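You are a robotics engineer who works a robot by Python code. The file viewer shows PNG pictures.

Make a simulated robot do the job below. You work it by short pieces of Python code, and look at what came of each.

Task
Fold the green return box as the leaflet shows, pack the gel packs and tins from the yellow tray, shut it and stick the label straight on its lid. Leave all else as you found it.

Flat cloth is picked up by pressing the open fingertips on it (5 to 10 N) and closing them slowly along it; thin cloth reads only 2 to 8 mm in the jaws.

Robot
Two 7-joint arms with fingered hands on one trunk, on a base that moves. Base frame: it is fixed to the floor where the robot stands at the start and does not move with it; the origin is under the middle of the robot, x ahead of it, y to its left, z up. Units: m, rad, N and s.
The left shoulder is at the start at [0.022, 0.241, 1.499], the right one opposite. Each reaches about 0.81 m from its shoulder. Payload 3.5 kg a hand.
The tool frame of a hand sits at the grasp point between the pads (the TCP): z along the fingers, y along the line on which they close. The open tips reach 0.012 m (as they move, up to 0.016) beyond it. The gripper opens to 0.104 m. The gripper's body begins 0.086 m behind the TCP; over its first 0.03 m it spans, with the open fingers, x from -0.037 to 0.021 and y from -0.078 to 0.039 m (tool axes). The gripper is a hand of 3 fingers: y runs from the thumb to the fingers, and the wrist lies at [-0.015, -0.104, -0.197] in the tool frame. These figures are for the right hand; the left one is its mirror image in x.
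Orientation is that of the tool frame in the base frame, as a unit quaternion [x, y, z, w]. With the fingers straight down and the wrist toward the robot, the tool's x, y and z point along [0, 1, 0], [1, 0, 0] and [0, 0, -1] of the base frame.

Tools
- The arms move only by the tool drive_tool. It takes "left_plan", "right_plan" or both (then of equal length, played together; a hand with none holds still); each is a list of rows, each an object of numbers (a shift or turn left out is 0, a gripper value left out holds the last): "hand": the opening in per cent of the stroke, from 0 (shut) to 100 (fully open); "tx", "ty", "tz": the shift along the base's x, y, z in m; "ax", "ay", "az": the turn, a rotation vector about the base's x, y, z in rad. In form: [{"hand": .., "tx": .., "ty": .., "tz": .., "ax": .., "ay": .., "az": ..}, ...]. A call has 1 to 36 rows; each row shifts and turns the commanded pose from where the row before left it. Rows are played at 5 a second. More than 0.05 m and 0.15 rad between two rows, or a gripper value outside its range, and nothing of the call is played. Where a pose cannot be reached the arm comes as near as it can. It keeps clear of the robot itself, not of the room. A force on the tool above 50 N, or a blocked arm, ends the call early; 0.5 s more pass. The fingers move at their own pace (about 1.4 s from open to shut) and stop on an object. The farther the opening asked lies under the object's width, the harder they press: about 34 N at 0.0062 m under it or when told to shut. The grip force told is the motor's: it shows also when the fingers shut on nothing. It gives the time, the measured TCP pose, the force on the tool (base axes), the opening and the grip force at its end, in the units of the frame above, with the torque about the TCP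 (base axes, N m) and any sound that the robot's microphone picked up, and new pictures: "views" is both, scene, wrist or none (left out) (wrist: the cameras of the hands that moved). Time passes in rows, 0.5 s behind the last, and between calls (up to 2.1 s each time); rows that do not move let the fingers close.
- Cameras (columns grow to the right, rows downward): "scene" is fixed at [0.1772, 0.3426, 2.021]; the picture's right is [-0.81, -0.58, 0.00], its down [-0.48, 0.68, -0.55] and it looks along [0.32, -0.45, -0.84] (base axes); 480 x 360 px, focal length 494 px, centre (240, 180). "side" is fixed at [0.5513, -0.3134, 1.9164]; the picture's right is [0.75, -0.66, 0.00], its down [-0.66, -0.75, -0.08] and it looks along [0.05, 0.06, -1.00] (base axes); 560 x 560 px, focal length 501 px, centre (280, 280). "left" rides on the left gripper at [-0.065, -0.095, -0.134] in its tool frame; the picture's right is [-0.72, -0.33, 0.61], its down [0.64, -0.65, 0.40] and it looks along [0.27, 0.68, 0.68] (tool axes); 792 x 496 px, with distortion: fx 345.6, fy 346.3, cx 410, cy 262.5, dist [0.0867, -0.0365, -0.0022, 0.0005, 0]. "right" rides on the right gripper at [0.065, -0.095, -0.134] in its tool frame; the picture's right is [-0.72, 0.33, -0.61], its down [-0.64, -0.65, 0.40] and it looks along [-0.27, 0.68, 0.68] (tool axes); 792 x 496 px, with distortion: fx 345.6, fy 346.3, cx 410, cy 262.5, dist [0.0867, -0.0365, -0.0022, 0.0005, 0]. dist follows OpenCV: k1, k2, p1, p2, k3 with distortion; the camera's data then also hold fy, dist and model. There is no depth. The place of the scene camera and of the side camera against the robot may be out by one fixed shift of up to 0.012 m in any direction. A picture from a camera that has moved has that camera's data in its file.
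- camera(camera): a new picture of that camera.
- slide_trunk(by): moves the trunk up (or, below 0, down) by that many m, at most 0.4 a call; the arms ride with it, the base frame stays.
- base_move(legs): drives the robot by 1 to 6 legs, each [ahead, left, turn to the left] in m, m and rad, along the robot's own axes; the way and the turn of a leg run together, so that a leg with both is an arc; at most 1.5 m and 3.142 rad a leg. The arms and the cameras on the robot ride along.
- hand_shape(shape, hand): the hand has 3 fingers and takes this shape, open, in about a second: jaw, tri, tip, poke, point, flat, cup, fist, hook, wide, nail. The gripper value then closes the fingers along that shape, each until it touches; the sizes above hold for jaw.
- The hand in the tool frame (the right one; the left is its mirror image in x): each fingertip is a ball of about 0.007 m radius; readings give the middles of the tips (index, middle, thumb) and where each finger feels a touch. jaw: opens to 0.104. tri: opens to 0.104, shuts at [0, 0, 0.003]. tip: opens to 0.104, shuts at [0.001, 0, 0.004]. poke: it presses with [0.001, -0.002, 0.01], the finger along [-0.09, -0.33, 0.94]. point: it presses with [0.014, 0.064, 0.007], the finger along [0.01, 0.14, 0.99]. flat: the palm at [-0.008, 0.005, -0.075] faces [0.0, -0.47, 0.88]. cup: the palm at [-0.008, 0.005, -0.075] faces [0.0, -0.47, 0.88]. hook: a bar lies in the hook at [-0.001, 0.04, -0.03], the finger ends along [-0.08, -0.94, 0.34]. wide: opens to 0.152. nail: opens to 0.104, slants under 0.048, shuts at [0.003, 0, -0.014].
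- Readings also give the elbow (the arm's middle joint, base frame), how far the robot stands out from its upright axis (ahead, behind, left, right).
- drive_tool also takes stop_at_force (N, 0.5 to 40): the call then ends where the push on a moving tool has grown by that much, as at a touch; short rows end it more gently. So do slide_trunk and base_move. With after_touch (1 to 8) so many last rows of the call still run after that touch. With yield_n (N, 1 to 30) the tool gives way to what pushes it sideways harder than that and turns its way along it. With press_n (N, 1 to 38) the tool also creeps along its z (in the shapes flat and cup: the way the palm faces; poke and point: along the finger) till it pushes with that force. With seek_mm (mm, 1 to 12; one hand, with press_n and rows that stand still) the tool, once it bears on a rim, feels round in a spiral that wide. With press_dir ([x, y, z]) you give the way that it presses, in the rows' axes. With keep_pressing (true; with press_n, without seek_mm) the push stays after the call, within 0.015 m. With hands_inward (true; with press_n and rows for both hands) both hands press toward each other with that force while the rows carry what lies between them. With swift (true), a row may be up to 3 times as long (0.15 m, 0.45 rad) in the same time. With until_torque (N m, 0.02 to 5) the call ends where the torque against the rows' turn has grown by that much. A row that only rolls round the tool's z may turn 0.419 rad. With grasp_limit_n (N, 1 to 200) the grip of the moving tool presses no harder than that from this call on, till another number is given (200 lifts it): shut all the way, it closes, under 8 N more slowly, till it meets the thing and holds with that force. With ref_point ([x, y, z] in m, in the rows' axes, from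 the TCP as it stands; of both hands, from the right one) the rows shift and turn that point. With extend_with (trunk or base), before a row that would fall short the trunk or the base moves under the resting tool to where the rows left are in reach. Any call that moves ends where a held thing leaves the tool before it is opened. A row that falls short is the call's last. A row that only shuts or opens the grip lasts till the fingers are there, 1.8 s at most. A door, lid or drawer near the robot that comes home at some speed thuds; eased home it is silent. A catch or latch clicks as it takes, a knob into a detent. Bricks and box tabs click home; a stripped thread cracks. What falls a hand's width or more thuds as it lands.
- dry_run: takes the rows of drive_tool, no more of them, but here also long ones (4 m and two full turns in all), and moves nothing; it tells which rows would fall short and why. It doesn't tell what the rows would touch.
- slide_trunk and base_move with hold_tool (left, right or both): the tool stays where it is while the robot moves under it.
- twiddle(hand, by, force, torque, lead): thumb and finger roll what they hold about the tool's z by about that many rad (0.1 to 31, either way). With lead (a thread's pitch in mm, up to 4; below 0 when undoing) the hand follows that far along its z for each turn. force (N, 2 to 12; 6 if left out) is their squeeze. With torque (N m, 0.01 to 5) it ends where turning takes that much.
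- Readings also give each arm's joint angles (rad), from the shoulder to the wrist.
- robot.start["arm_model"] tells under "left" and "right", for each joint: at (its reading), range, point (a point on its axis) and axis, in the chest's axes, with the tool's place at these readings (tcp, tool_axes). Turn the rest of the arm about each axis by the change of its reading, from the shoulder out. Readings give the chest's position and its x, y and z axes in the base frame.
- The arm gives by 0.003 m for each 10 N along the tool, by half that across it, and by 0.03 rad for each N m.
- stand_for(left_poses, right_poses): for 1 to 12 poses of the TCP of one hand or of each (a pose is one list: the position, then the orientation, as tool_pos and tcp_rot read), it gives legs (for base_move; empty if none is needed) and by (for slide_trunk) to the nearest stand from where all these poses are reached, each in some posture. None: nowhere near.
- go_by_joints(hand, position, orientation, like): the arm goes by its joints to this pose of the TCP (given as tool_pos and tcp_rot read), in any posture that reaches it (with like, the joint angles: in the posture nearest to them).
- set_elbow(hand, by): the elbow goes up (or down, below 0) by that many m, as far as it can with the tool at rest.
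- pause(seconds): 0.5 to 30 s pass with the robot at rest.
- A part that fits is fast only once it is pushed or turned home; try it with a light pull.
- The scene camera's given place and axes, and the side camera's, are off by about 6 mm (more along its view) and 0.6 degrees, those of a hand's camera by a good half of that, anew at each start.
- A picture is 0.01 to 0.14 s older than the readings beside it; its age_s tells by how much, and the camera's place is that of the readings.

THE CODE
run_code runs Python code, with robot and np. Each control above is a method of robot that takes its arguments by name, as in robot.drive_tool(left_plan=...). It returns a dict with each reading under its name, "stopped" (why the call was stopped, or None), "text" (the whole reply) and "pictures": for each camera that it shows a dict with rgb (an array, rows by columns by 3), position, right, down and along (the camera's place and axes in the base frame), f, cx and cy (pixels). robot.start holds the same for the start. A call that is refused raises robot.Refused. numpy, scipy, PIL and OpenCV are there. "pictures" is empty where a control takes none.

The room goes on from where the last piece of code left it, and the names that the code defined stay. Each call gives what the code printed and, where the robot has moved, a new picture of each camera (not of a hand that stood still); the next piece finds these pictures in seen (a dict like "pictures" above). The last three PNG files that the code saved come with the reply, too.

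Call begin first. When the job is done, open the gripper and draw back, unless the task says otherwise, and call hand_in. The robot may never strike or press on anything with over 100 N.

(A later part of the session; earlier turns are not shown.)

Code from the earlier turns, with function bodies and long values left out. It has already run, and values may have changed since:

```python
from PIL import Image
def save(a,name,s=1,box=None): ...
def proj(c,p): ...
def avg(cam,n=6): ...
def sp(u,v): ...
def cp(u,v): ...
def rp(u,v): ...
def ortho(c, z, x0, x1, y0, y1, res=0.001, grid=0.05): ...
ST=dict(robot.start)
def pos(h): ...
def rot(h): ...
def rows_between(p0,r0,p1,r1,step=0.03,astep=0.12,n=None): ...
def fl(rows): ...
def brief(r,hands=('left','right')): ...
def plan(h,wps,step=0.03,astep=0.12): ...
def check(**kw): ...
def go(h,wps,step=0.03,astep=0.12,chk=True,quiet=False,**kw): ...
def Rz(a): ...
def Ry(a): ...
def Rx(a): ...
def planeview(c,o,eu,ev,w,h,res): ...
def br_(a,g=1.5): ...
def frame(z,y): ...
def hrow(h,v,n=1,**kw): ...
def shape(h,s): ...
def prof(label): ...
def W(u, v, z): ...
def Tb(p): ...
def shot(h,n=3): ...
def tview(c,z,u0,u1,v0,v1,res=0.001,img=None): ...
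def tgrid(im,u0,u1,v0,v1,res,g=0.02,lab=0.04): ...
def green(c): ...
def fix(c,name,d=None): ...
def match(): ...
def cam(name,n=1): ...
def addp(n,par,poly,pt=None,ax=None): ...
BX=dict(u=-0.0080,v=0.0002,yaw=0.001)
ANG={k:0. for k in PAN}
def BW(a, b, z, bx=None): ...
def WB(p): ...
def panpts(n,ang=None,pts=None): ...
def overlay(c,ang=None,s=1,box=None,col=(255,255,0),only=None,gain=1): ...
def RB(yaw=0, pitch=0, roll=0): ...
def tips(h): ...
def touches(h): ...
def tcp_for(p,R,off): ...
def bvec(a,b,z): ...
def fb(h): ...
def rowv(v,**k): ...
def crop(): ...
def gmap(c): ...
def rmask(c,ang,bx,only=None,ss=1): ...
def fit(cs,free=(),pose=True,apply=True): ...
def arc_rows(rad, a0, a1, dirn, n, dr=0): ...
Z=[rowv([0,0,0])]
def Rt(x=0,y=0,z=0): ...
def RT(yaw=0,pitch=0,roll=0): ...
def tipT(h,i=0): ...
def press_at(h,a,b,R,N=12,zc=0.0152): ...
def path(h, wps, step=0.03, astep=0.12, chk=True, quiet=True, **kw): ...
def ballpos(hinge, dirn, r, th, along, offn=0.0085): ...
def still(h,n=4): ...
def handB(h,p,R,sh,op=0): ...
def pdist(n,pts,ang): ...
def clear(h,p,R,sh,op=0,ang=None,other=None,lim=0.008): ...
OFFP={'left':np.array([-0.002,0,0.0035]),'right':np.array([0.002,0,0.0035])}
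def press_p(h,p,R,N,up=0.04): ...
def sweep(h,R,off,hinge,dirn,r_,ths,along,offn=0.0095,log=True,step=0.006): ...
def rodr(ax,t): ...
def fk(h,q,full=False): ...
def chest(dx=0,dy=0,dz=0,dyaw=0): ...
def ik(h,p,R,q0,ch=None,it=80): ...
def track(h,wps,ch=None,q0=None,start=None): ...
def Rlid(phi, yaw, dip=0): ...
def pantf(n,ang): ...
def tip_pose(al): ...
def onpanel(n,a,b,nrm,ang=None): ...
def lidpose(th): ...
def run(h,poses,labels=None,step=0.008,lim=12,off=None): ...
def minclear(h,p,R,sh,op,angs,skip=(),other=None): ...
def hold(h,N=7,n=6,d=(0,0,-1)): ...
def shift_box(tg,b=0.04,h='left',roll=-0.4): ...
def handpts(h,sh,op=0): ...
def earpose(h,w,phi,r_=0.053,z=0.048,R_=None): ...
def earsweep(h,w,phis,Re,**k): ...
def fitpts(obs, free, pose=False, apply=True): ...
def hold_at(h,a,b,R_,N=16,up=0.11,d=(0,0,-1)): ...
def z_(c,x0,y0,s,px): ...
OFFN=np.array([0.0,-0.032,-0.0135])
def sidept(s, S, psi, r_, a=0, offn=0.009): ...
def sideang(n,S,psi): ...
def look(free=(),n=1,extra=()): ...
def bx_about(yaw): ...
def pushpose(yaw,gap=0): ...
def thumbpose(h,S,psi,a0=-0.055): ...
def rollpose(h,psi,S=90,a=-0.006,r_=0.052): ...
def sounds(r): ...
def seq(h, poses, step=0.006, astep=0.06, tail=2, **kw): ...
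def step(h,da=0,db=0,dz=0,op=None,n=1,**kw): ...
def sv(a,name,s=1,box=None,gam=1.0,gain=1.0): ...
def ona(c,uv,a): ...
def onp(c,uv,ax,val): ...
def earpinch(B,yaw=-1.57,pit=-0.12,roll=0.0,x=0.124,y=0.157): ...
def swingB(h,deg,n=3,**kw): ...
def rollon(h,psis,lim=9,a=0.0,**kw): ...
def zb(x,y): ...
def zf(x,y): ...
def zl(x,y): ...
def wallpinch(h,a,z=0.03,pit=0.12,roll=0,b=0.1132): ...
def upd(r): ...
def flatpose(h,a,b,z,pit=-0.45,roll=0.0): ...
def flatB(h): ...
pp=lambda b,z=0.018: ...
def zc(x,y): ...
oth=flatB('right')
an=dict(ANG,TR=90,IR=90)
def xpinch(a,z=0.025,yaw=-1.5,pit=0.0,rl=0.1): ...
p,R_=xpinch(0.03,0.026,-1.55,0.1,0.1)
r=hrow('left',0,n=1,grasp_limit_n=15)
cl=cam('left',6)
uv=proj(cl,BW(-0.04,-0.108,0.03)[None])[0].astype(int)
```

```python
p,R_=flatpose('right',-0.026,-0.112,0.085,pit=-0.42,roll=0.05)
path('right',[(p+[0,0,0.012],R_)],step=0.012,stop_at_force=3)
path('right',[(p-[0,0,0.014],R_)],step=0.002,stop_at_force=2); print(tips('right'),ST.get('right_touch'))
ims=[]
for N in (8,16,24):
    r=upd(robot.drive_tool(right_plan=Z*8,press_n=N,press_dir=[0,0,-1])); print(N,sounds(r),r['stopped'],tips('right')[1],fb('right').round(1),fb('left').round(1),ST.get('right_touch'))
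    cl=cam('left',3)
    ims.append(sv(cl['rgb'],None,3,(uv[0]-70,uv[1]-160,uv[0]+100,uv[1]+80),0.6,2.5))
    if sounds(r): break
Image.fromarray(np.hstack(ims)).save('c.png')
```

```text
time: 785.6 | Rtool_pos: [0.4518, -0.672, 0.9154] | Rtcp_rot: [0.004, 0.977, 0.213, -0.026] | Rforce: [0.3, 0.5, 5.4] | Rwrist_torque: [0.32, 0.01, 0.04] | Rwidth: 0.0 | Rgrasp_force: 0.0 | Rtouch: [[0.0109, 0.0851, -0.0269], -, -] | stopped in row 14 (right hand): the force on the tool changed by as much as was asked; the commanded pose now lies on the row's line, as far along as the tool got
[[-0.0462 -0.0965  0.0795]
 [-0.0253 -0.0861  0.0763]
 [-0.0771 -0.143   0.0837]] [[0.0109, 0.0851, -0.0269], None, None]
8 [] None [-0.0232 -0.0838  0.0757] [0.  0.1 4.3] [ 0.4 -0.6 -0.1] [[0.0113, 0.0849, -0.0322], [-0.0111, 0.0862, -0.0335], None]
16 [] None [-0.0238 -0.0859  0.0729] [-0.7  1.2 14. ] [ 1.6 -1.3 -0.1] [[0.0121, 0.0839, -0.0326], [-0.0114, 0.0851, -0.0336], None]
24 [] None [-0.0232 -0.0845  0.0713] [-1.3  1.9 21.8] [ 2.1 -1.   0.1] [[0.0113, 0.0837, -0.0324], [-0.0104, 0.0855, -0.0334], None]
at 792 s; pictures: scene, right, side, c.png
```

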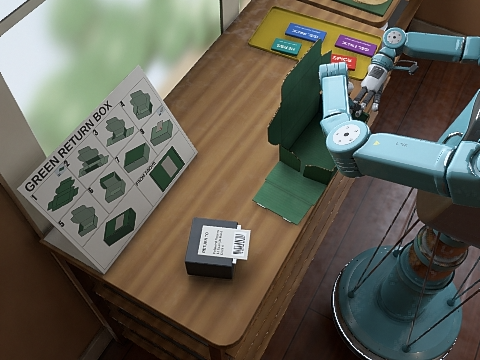

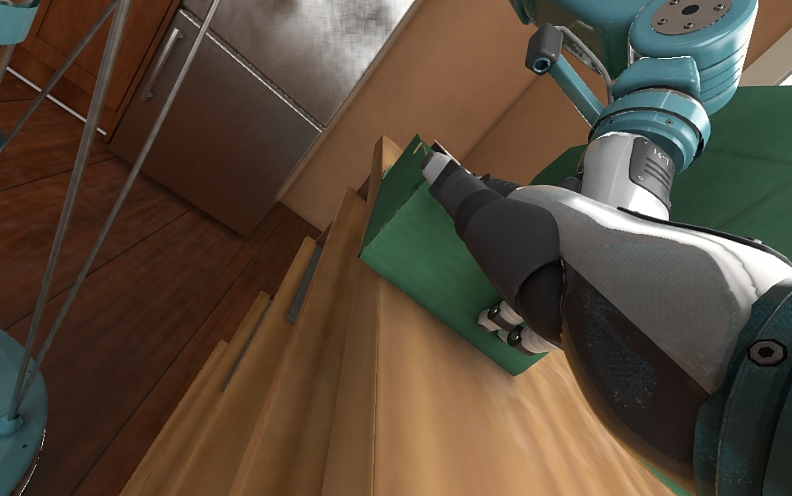

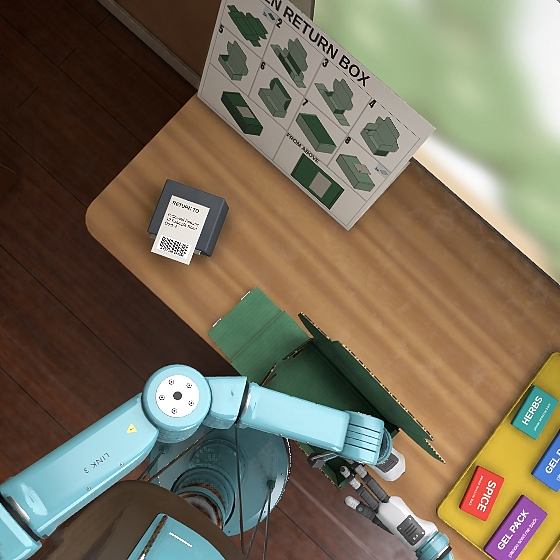

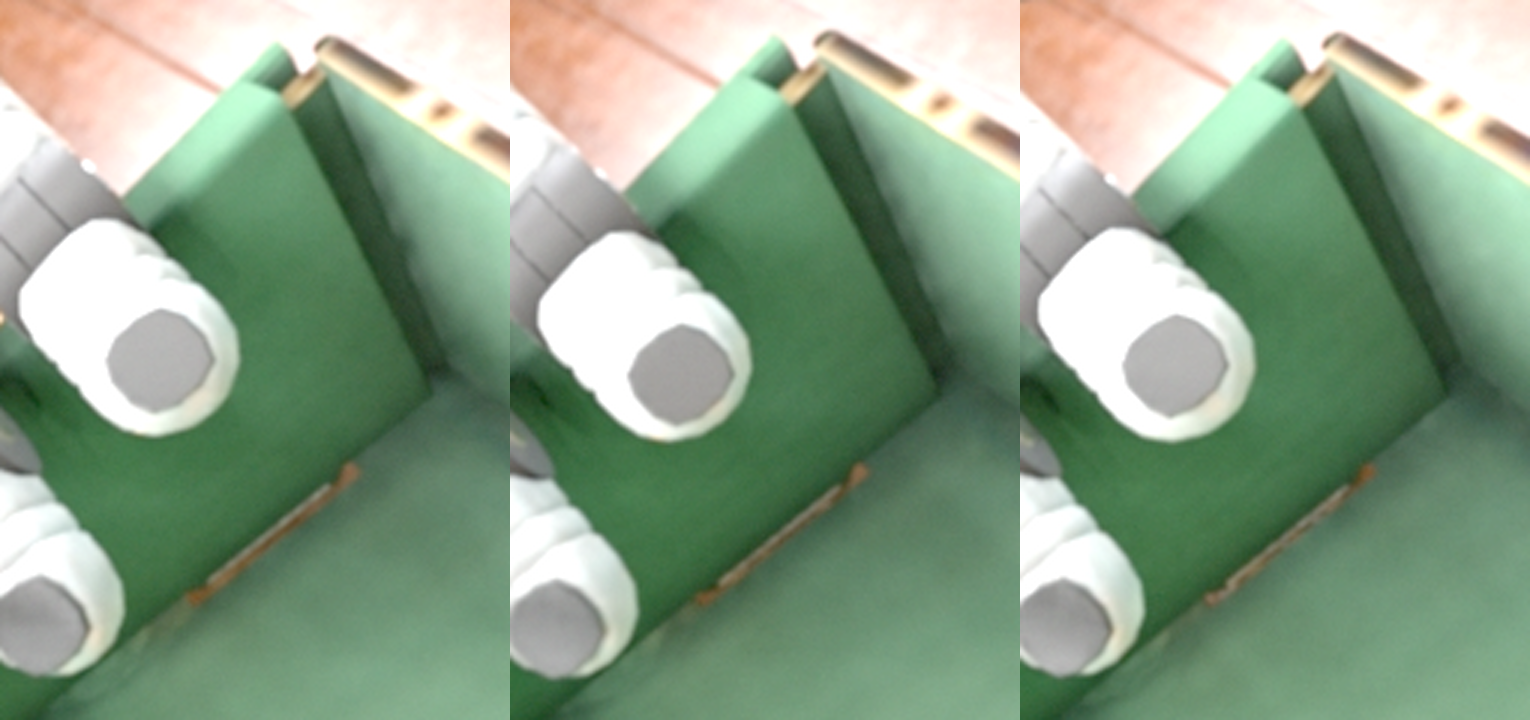

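```python
ims=[]
def snap():
    cl=cam('left',3); ims.append(sv(cl['rgb'],None,3,(uv[0]-70,uv[1]-160,uv[0]+100,uv[1]+80),0.6,2.5))
r=upd(robot.drive_tool(right_plan=Z*3,press_n=24,press_dir=[0,0,-1],keep_pressing=True))
r=hrow('left',0,n=3,grasp_limit_n=6); print(sounds(r),ST['left_grasp_force'],fb('left').round(1),fb('right').round(1)); snap()
d=bvec(0,0.001,0); rows=[dict(tx=float(d[0]),ty=float(d[1]))]*3+Z*4
r=upd(robot.drive_tool(right_plan=rows,press_n=24,press_dir=[0,0,-1],keep_pressing=True)); print(sounds(r),tips('right')[1],fb('left').round(1),fb('right').round(1)); snap()
r=upd(robot.drive_tool(right_plan=Z*8,press_n=31,press_dir=[0,0,-1],keep_pressing=True)); print(sounds(r),tips('right')[1],fb('left').round(1),fb('right').round(1)); snap()
Image.fromarray(np.hstack(ims)).save('c.png')
```

```text
[] 6.3 [ 1.  -0.5 -0.1] [-1.2  2.4 24.9]
[] [-0.0243 -0.0822  0.0731] [ 0.7  1.3 -0.1] [-1.2 -0.3 23.6]
[] [-0.0239 -0.0818  0.0706] [ 0.9  1.2 -0.1] [-2.1 -0.3 28.5]
at 799 s; pictures: scene, right, side, c.png
```

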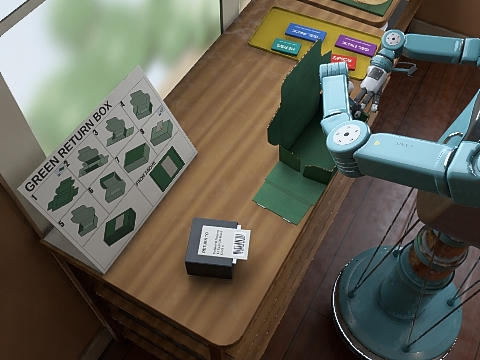

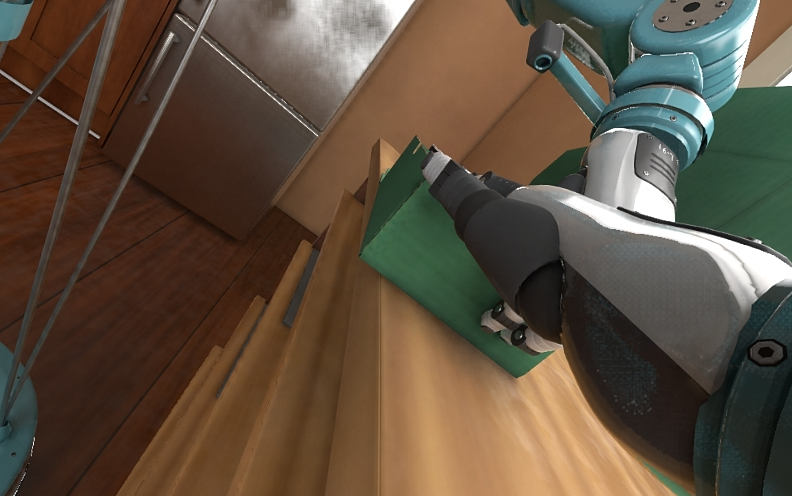

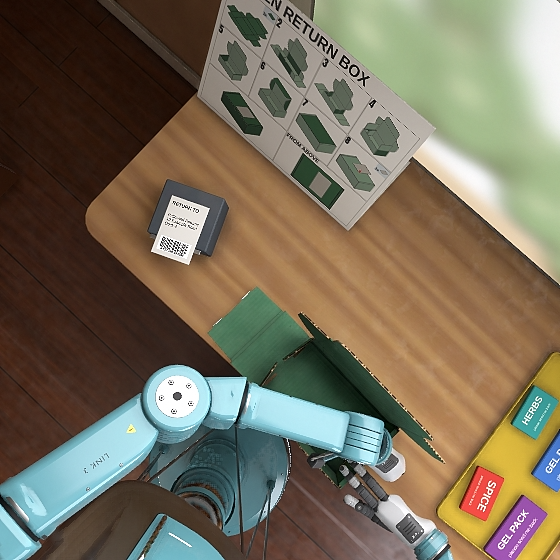

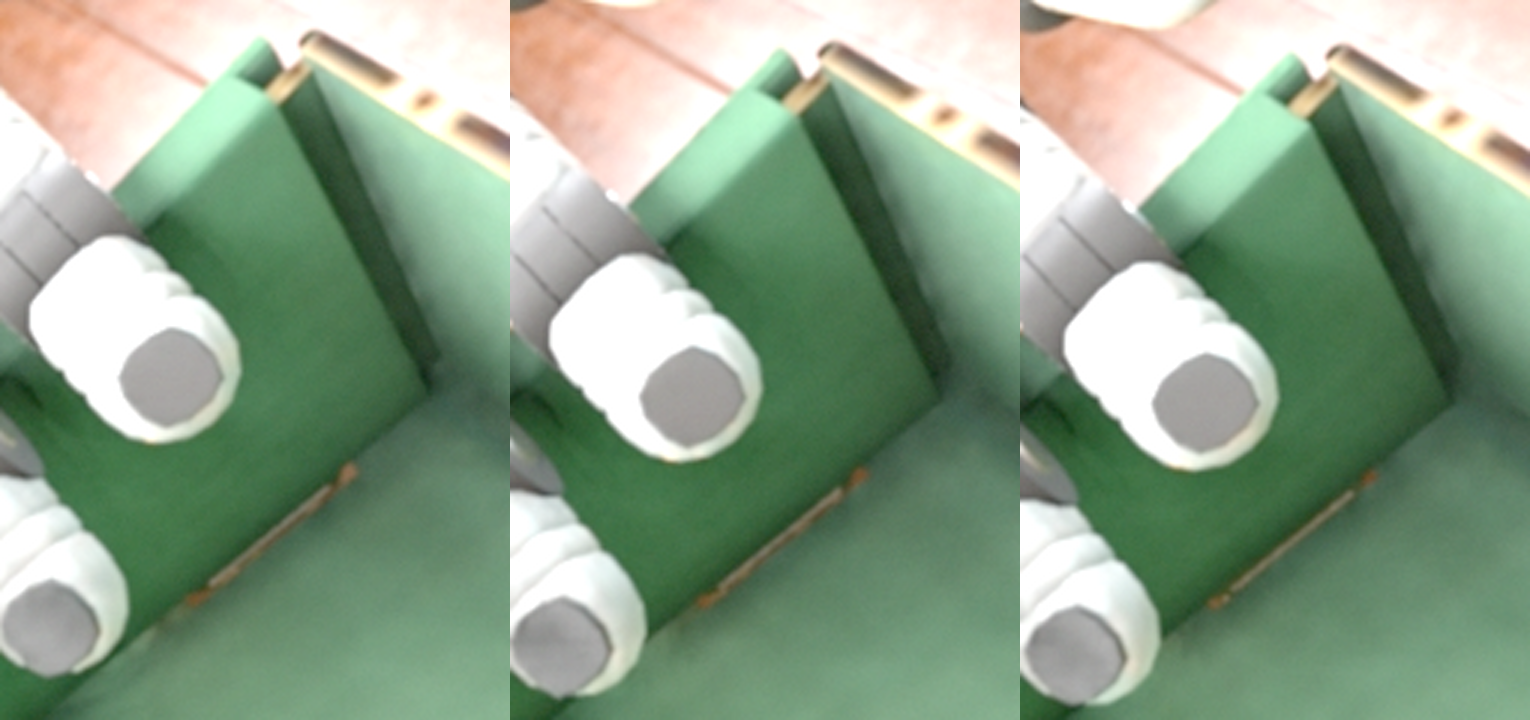

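```python
ims=[]
r=upd(robot.pause(seconds=6)); print(sounds(r))
r=hrow('left',35,n=3,grasp_limit_n=200); print(sounds(r),ST.get('left_touch'),fb('right').round(1)); snap()
r=upd(robot.drive_tool(right_plan=Z*10,press_n=12,press_dir=[0,0,-1])); print(sounds(r),fb('right').round(1)); snap()
r=path('right',[(pos('right')+[0,0,0.03],None)],step=0.004); print(sounds(r),fb('right').round(1),ST.get('left_touch'))
r=upd(robot.pause(seconds=2)); snap()
Image.fromarray(np.hstack(ims)).save('c.png')
```

```text
[]
[] None [-1.3  1.4 31.2]
[] [-0.2  1.2 16.6]
[] [-0.  -0.4  0.6] None
at 815 s; pictures: scene, right, left, side, c.png
```

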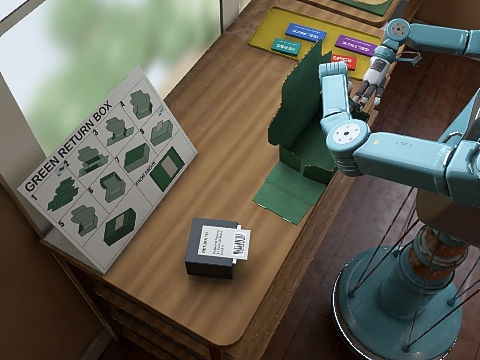

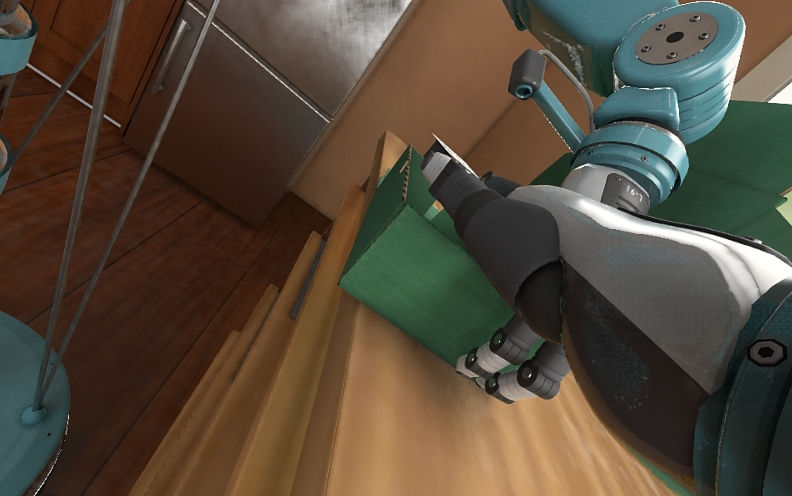

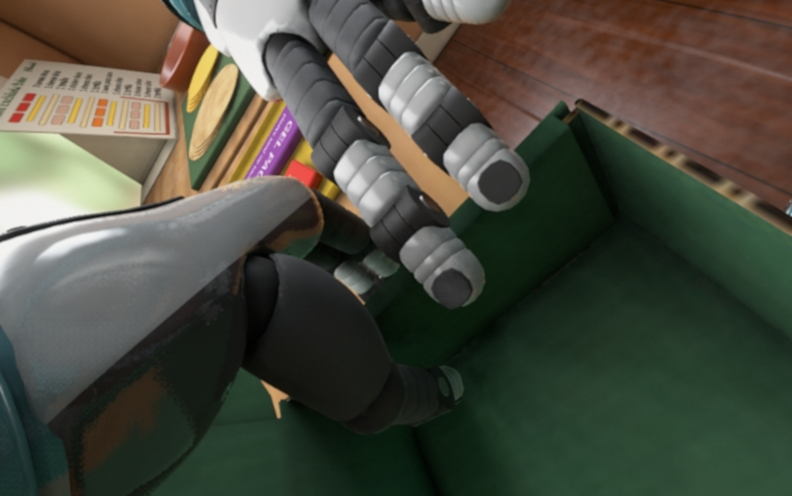

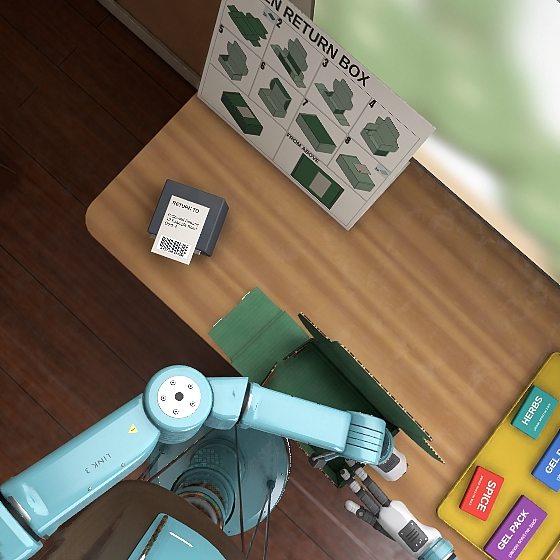

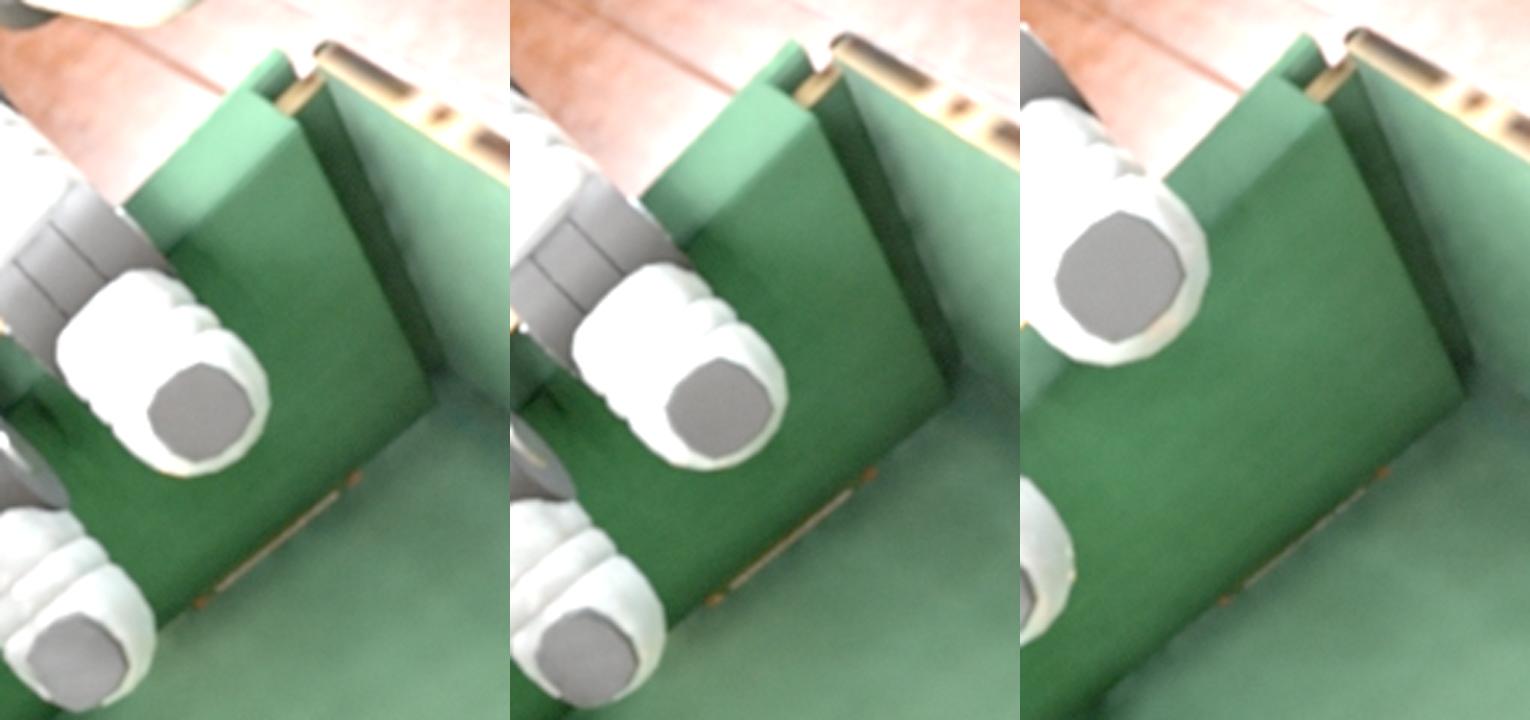

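```python
_cam0=robot.camera
p=pos('left'); path('left',[(p+[0,0,0.08],None),(p+[0,0,0.085]+bvec(-0.01,0.09,0),None)],step=0.02)
shape('left','fist')
cs=look(('B','F','SR'),2,extra=('right','left'))
R_=RB(-1.75,-0.28,0.25); p=BW(0.012,0.0,0.02)
print(clear('left',p,R_,'poke',0,ANG,flatB('right'),lim=0.01),WB(p+R_.apply([-0.065,-0.095,-0.134])))
R_=RB(-1.57,-0.28,0.1); p=BW(0.012,-0.02,0.03)
print(clear('left',p,R_,'poke',0,ANG,flatB('right'),lim=0.01),WB(p+R_.apply([-0.065,-0.095,-0.134])))
print(robot.camera(camera='left')['text'])
```

```text
{'u': -0.1322, 'v': -0.0079, 'yaw': -0.0767} {'B': 85.6, 'F': 86.8, 'SR': 88.9} -181366 -181366
['idx2-base 6.2', 'idx2-table 9.2'] [-0.0521  0.142   0.1033]
[] [-0.063   0.1083  0.1255]
taken
at 819 s; pictures: scene, left, side
```

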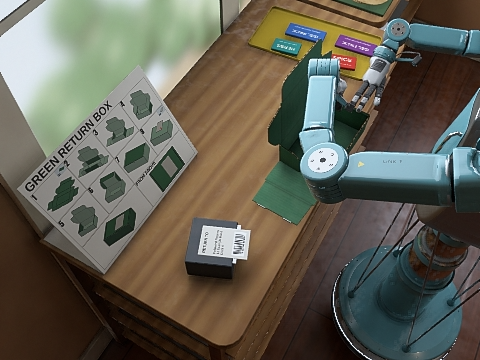

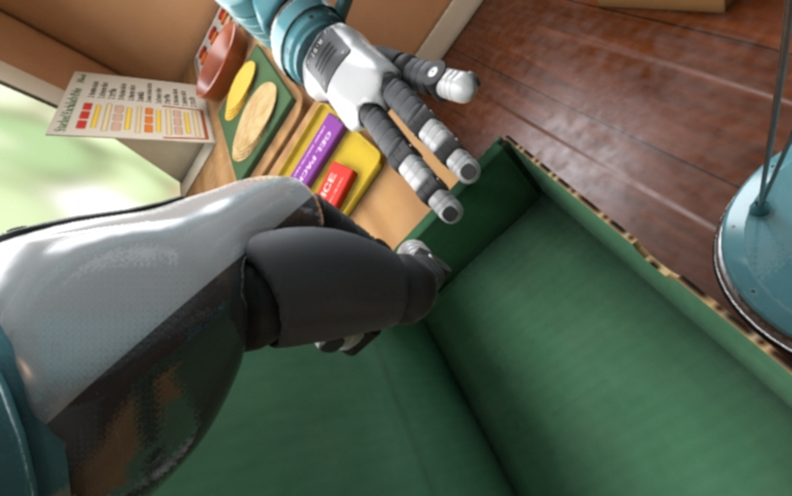

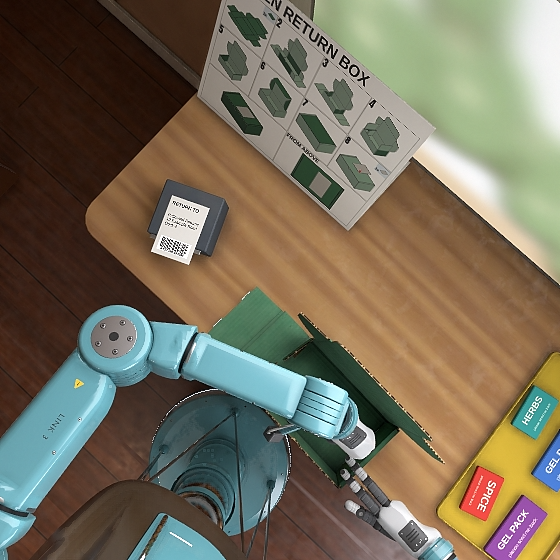

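```python
R_=RB(-1.62,-0.22,0.12); p=BW(0.016,-0.035,0.012)
print(WB(p+R_.apply([-0.065,-0.095,-0.134])),WB(p+R_.apply([0.015,-0.104,-0.197])))
path('left',[(p+[0,0,0.09],R_),(p+[0,0,0.03],R_)],step=0.02); path('left',[(p,R_)],step=0.005,stop_at_force=3)
ims=[]
def snap2():
    global cl
    cl=cam('left',6); q=proj(cl,BW(-0.045,-0.108,0.005)[None])[0].astype(int); ims.append(sv(cl['rgb'],None,8,(q[0]-45,q[1]-50,q[0]+45,q[1]+50),0.6,3))
snap2()
p,R_=flatpose('right',-0.006,-0.112,0.085,pit=-0.30,roll=0.0)
path('right',[(p+[0,0,0.015],R_)],step=0.012,stop_at_force=3)
path('right',[(p-[0,0,0.018],R_)],step=0.002,stop_at_force=2); print(tips('right'),ST.get('right_touch'))
for N in (18,32):
    r=upd(robot.drive_tool(right_plan=Z*10,press_n=N,press_dir=[0,0,-1],keep_pressing=True)); print(N,sounds(r),r['stopped'],tips('right')[1],fb('right').round(1),ST.get('right_touch'))
snap2()
Image.fromarray(np.hstack(ims)).save('c.png')
```

```text
[-0.0556  0.0906  0.1135] [0.0177 0.1096 0.1821]
[[-0.0264 -0.096   0.071 ]
 [-0.0041 -0.0843  0.0678]
 [-0.0565 -0.1398  0.0806]] [[0.0118, 0.0835, -0.0304], None, None]
18 [] None [-0.0043 -0.0823  0.0702] [-0.5  0.4 13.8] [[0.0113, 0.0847, -0.0341], [-0.011, 0.0844, -0.0342], None]
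32 [] None [-0.0035 -0.0824  0.0667] [-1.7  1.5 29. ] [[0.0124, 0.084, -0.0355], [-0.0108, 0.0846, -0.0347], None]
at 833 s; pictures: scene, right, left, side, c.png
```

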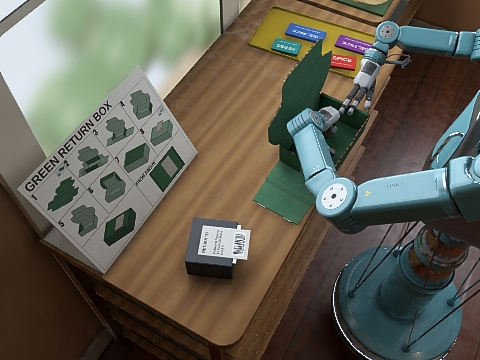

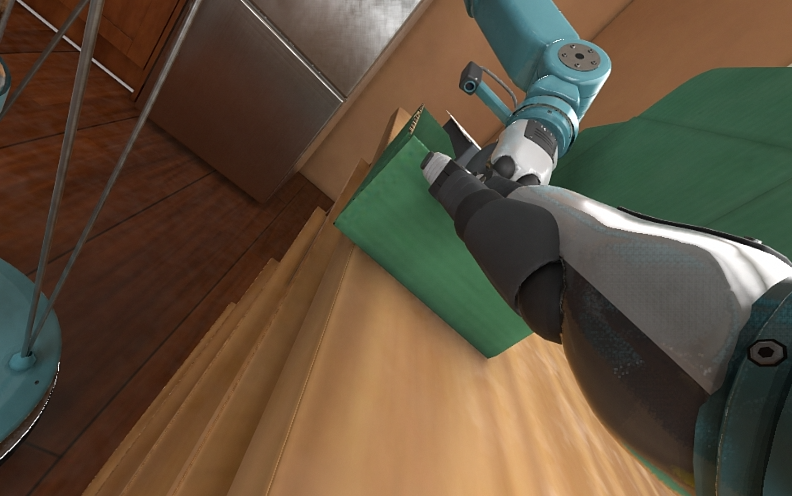

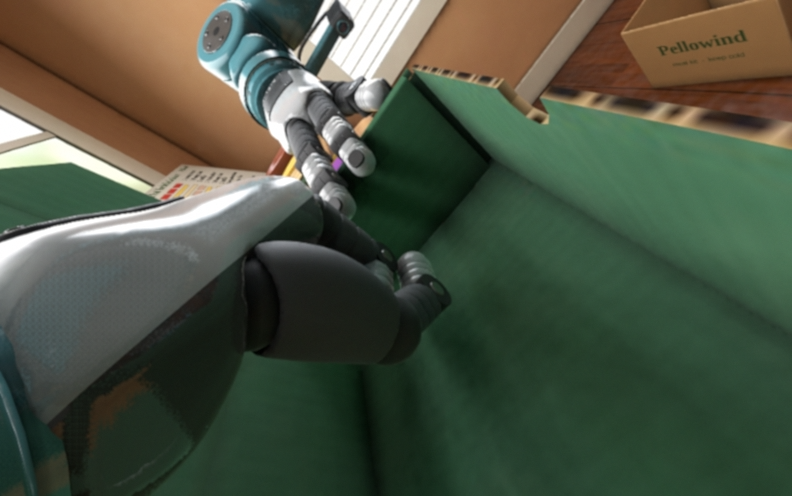

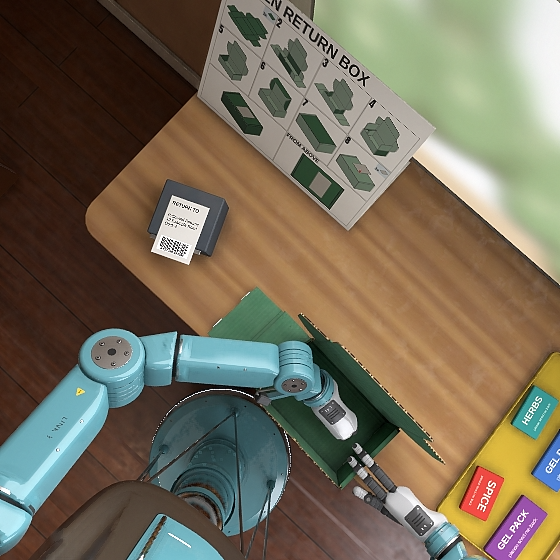

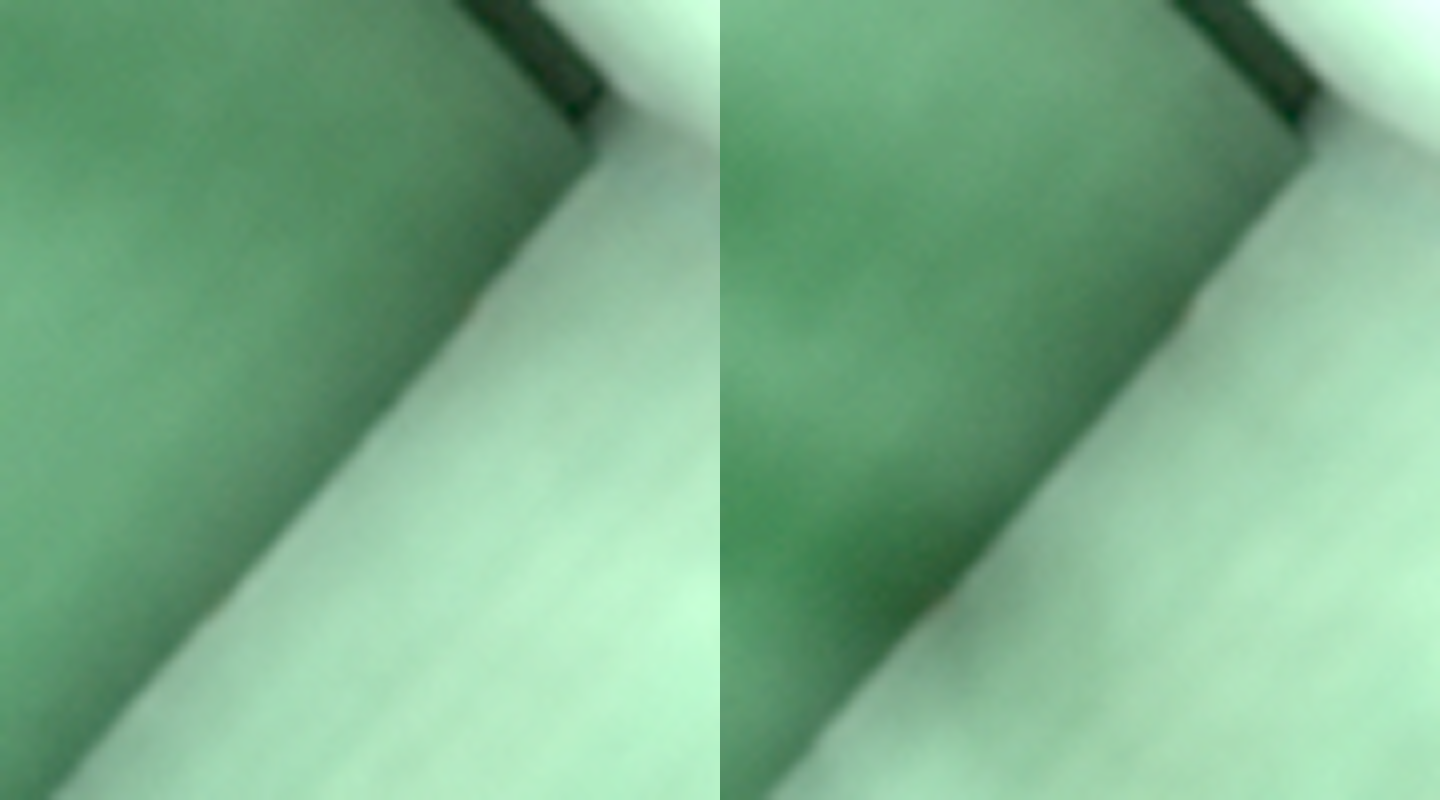

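```python
r=path('right',[(pos('right')+[0,0,0.03],None),(pos('right')+[0,0,0.11]+bvec(0,-0.02,0),None)],step=0.012)
p=pos('left'); path('left',[(p+[0,0,0.10],None),(p+[0,0,0.12]+bvec(-0.04,0.17,0),RB(-1.3,-0.3))],step=0.025)
shape('right','jaw'); hrow('right',35)
ANG.update(SR=90,TR=90,IR=90)
cs=look(('B','F','SR'),2,extra=('right','left'))
def move_box(h,tgt,a=-0.005,z=0.04,grip=30,lift=0.0):
    pr,Rr=wallpinch(h,a,z,0.08)
    hrow(h,35)
    path(h,[(pr+[0,0,0.075],Rr),(pr+[0,0,0.045],Rr)],step=0.02)
    path(h,[(pr,Rr)],step=0.006,stop_at_force=4)
    hrow(h,0,grasp_limit_n=grip); print('pinch',tips(h)[:,1],fb(h).round(1))
    c0=BW(0,0,0); p0,R0_=pos(h),rot(h); w=[]
    c1=W(tgt['u'],tgt['v'],c0[2]) if False else None
    b0=dict(BX); loc=WB(p0)
    for t in np.linspace(0,1,5)[1:]:
        for k in b0: BX[k]=b0[k]+(tgt[k]-b0[k])*t
        w.append((BW(*loc),Rz((tgt['yaw']-b0['yaw'])*t)*R0_))
    path(h,w,step=0.006,astep=0.03); still() if False else None
    print('moved',fb(h).round(1))
    hrow(h,35,n=2,grasp_limit_n=200)
    path(h,[(pos(h)+[0,0,0.075],None)],step=0.02)
save(overlay(cs[0],s=3,box=(190,250,460,520)),'b.png')
```

```text
{'u': -0.1383, 'v': -0.0215, 'yaw': -0.028} {'B': 85.7, 'F': 94.9, 'SR': 90.7} -132981 -132981
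at 841 s; pictures: scene, right, left, side, b.png
```

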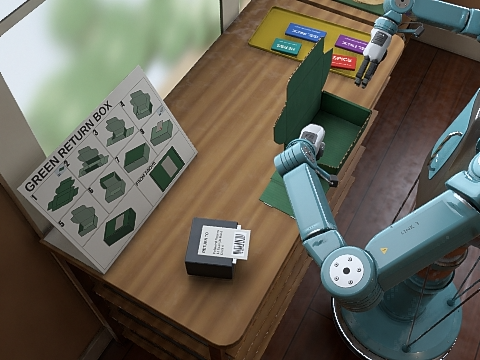

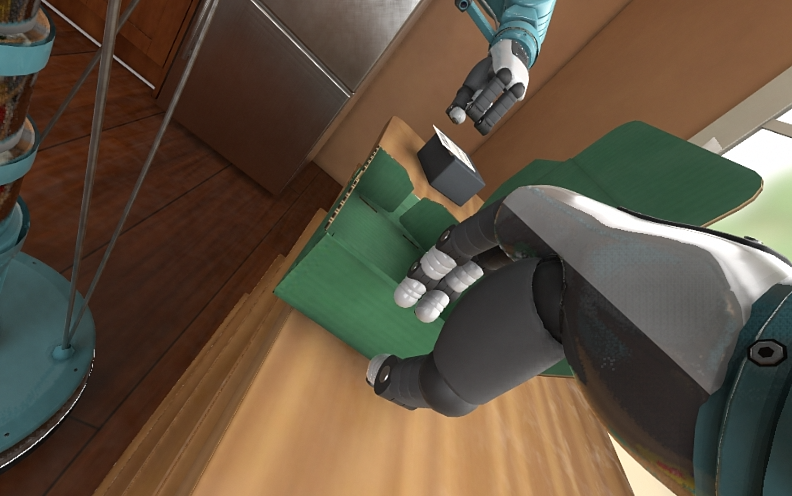

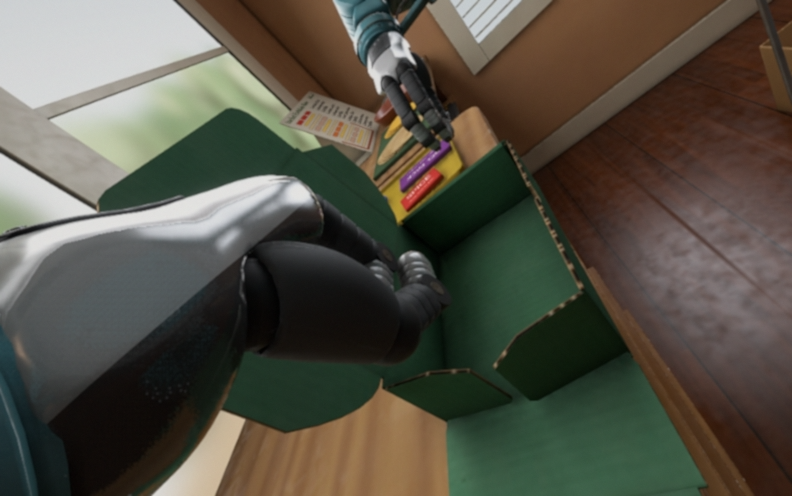

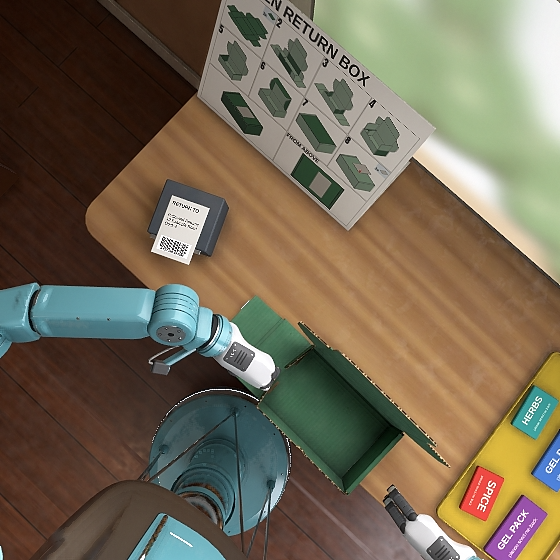

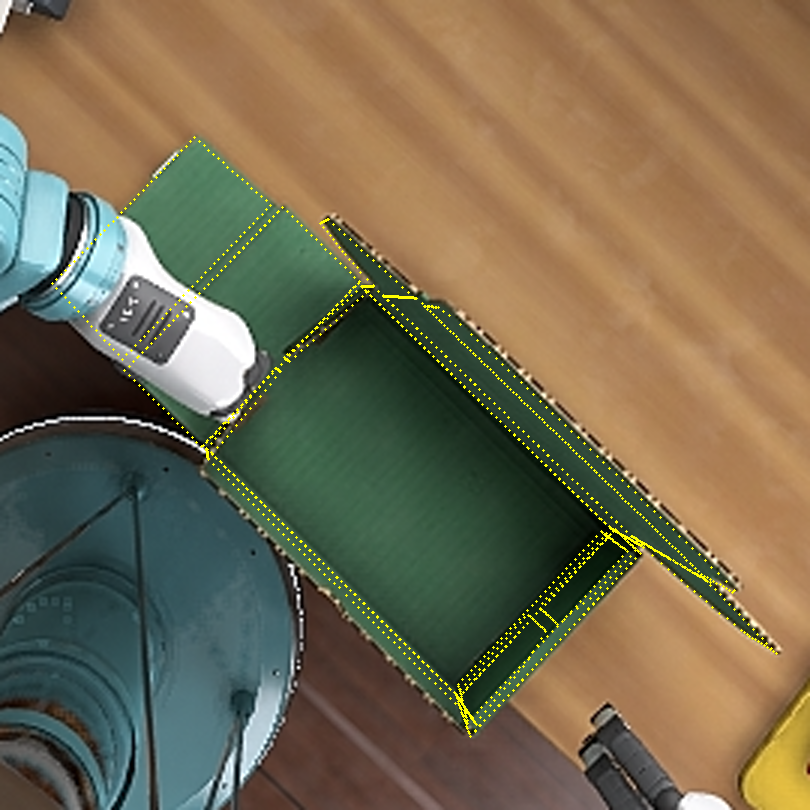

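```python
ANG.update(F=87.5,SR=90)
cs=look(('B',),1)
move_box('right',dict(u=-0.138,v=-0.008,yaw=0.085))
cs=look(('B','F'),2)
save(overlay(cs[0],s=3,box=(170,250,460,520)),'b.png')
print(Tb(BW(-0.055,0.245,0)),Tb(BW(-0.068,0.263,0)))
```

```text
{'u': -0.1366, 'v': -0.0218, 'yaw': -0.0268} {'B': 85.8} -21033 -21033
pinch [-0.1075 -0.1066 -0.125 ] [-0.  -0.   0.1]
moved [-0.4  0.3  0.2]
{'u': -0.134, 'v': -0.0121, 'yaw': 0.0737} {'B': 86.3, 'F': 86.8} -18964 -18964
[-0.2069  0.2281  0.9   ] [-0.2212  0.2451  0.9   ]
at 851 s; pictures: scene, right, side, b.png
```

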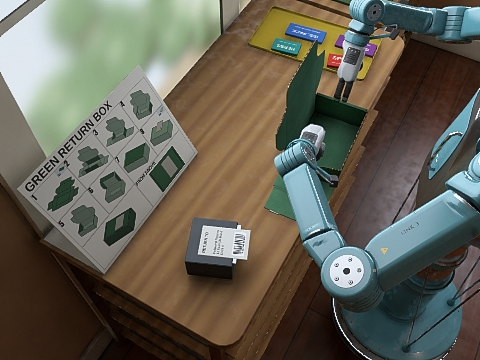

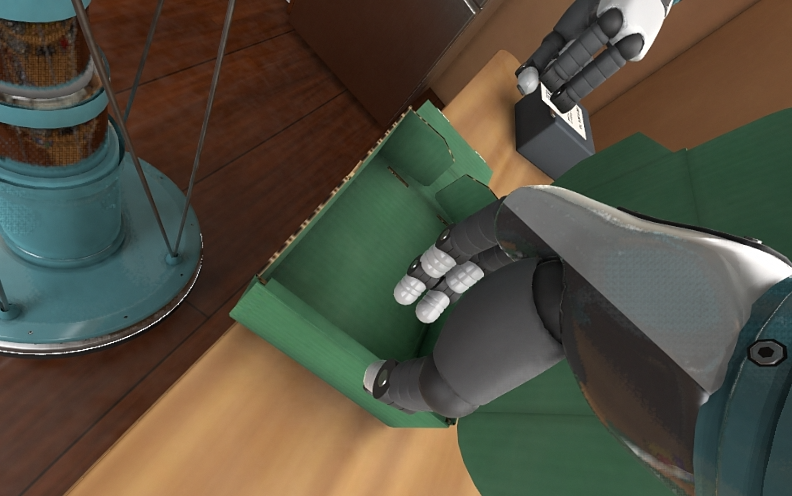

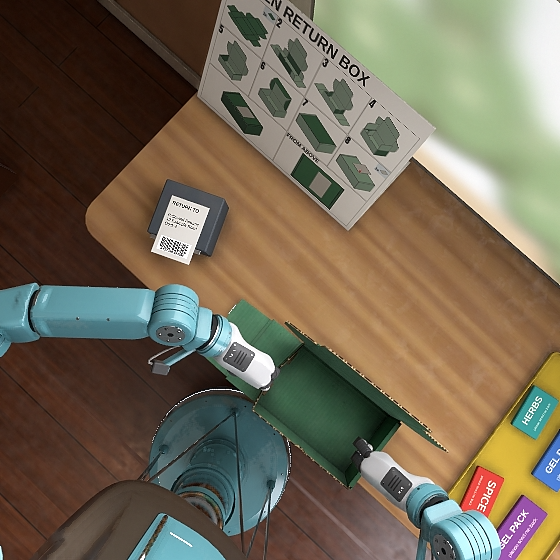

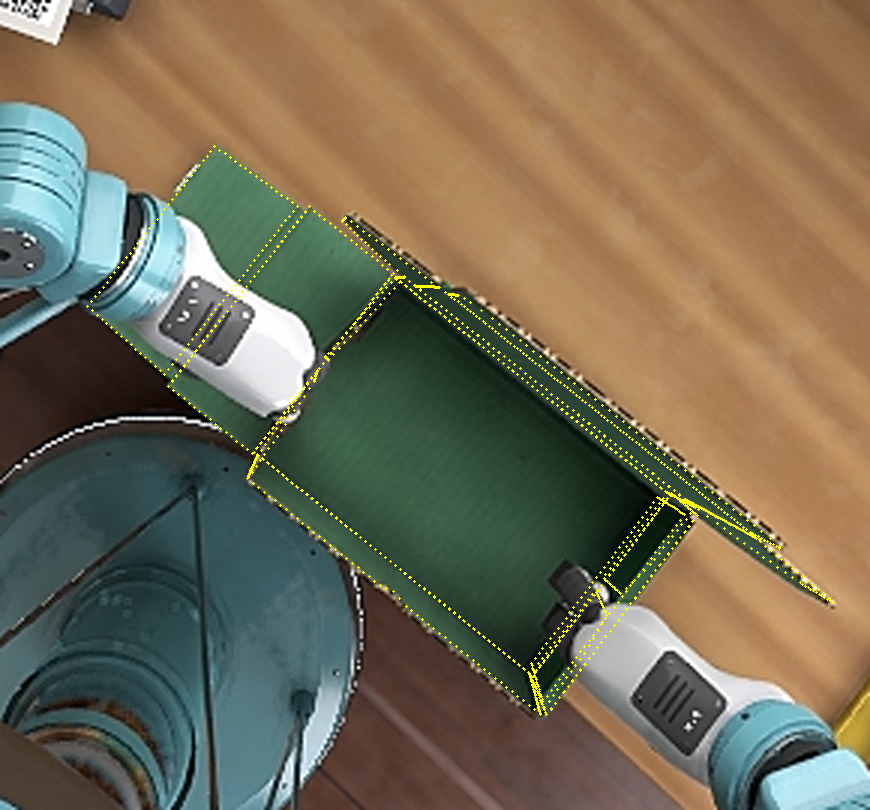

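```python
shape('right','poke'); hrow('right',0)
RH=RB(1.3,-0.24); p=tcp_for(BW(0.012,-0.028,0.0102),RH,OFFP['right']); print(clear('right',p,RH,'poke',lim=0.012))
shape('left','nail'); hrow('left',47)
print(OFFN,ST['left_fingertips'])
oth=handB('right',p,RH,'poke')
for S,psi in ((-5,0),(5,0),(20,0),(45,0),(70,0),(90,0),(90,30),(90,60)):
    q,R_=thumbpose('left',S,psi,a0=-0.059); an=dict(ANG); an.update(sideang('L',max(S,0),psi))
    print(S,psi,clear('left',q,R_,'nail',47,an,oth,lim=0.006),Tb(q+R_.apply([0.015,-0.104,-0.197])).round(3),Tb(q+R_.apply([-0.065,-0.095,-0.134])).round(3))
q,R_=thumbpose('left',-5,0,a0=-0.059); qo=q+bvec(0,0.042,0)
print(clear('left',qo,R_,'nail',47,lim=0.01),Tb(qo+R_.apply([0.015,-0.104,-0.197])).round(3))
track('left',[(qo+[0,0,0.1],R_),(qo,R_),(q,R_),thumbpose('left',45,0),thumbpose('left',90,0),thumbpose('left',90,60)])
```

```text
['idx2-base 0.2', 'thb0-IR 11.4', 'idx2-table 3.2']
[ 0.     -0.032  -0.0135] [[-0.0003, 0.0314, -0.0127], [0.0084, -0.0038, -0.0466], [-0.0006, -0.0317, -0.0143]]
-5 0 ['idx2-TL 5.7', 'thb1-IL 1.0'] [-0.228  0.391  0.992] [-0.298  0.334  0.945]
5 0 ['thb2-IL 0.1'] [-0.228  0.393  1.015] [-0.298  0.335  0.968]
20 0 ['thb2-IL 0.2'] [-0.216  0.389  1.048] [-0.287  0.331  1.001]
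45 0 ['thb2-IL 0.2'] [-0.185  0.358  1.106] [-0.256  0.303  1.057]
70 0 ['thb2-IL -0.1'] [-0.181  0.306  1.148] [-0.252  0.253  1.096]
90 0 ['thb2-IL -0.4'] [-0.176  0.256  1.165] [-0.248  0.206  1.112]
90 30 ['thb2-IL -0.3'] [-0.172  0.216  1.174] [-0.244  0.17   1.118]
90 60 ['thb2-IL -0.4', 'idx2-OTHER.idx0 23.2'] [-0.168  0.179  1.168] [-0.241  0.138  1.109]
['idx2-IL 5.7'] [-0.231  0.433  0.992]
  err 0.000 [ 0.29  1.21 -0.81  1.73  2.6  -0.85 -1.88] elbow [-0.46  0.52  1.22]
  err 0.000 [ 0.28  0.96 -0.86  1.37  2.55 -0.97 -2.07] elbow [-0.45  0.48  1.16]
  err 0.000 [ 0.3   0.92 -0.9   1.45  2.5  -0.86 -2.01] elbow [-0.44  0.47  1.15]
  err 0.000 [ 0.57  1.04 -1.    1.74  2.35 -0.71 -1.57] elbow [-0.41  0.49  1.2 ]
  err 0.000 [ 0.94  0.92 -1.32  1.92  1.89 -0.5  -0.92] elbow [-0.35  0.47  1.22]
  err 0.000 [ 1.13  0.71 -1.54  1.87  1.45 -0.51 -0.4 ] elbow [-0.29  0.42  1.23]
at 856 s; pictures: scene, right, left, side
```

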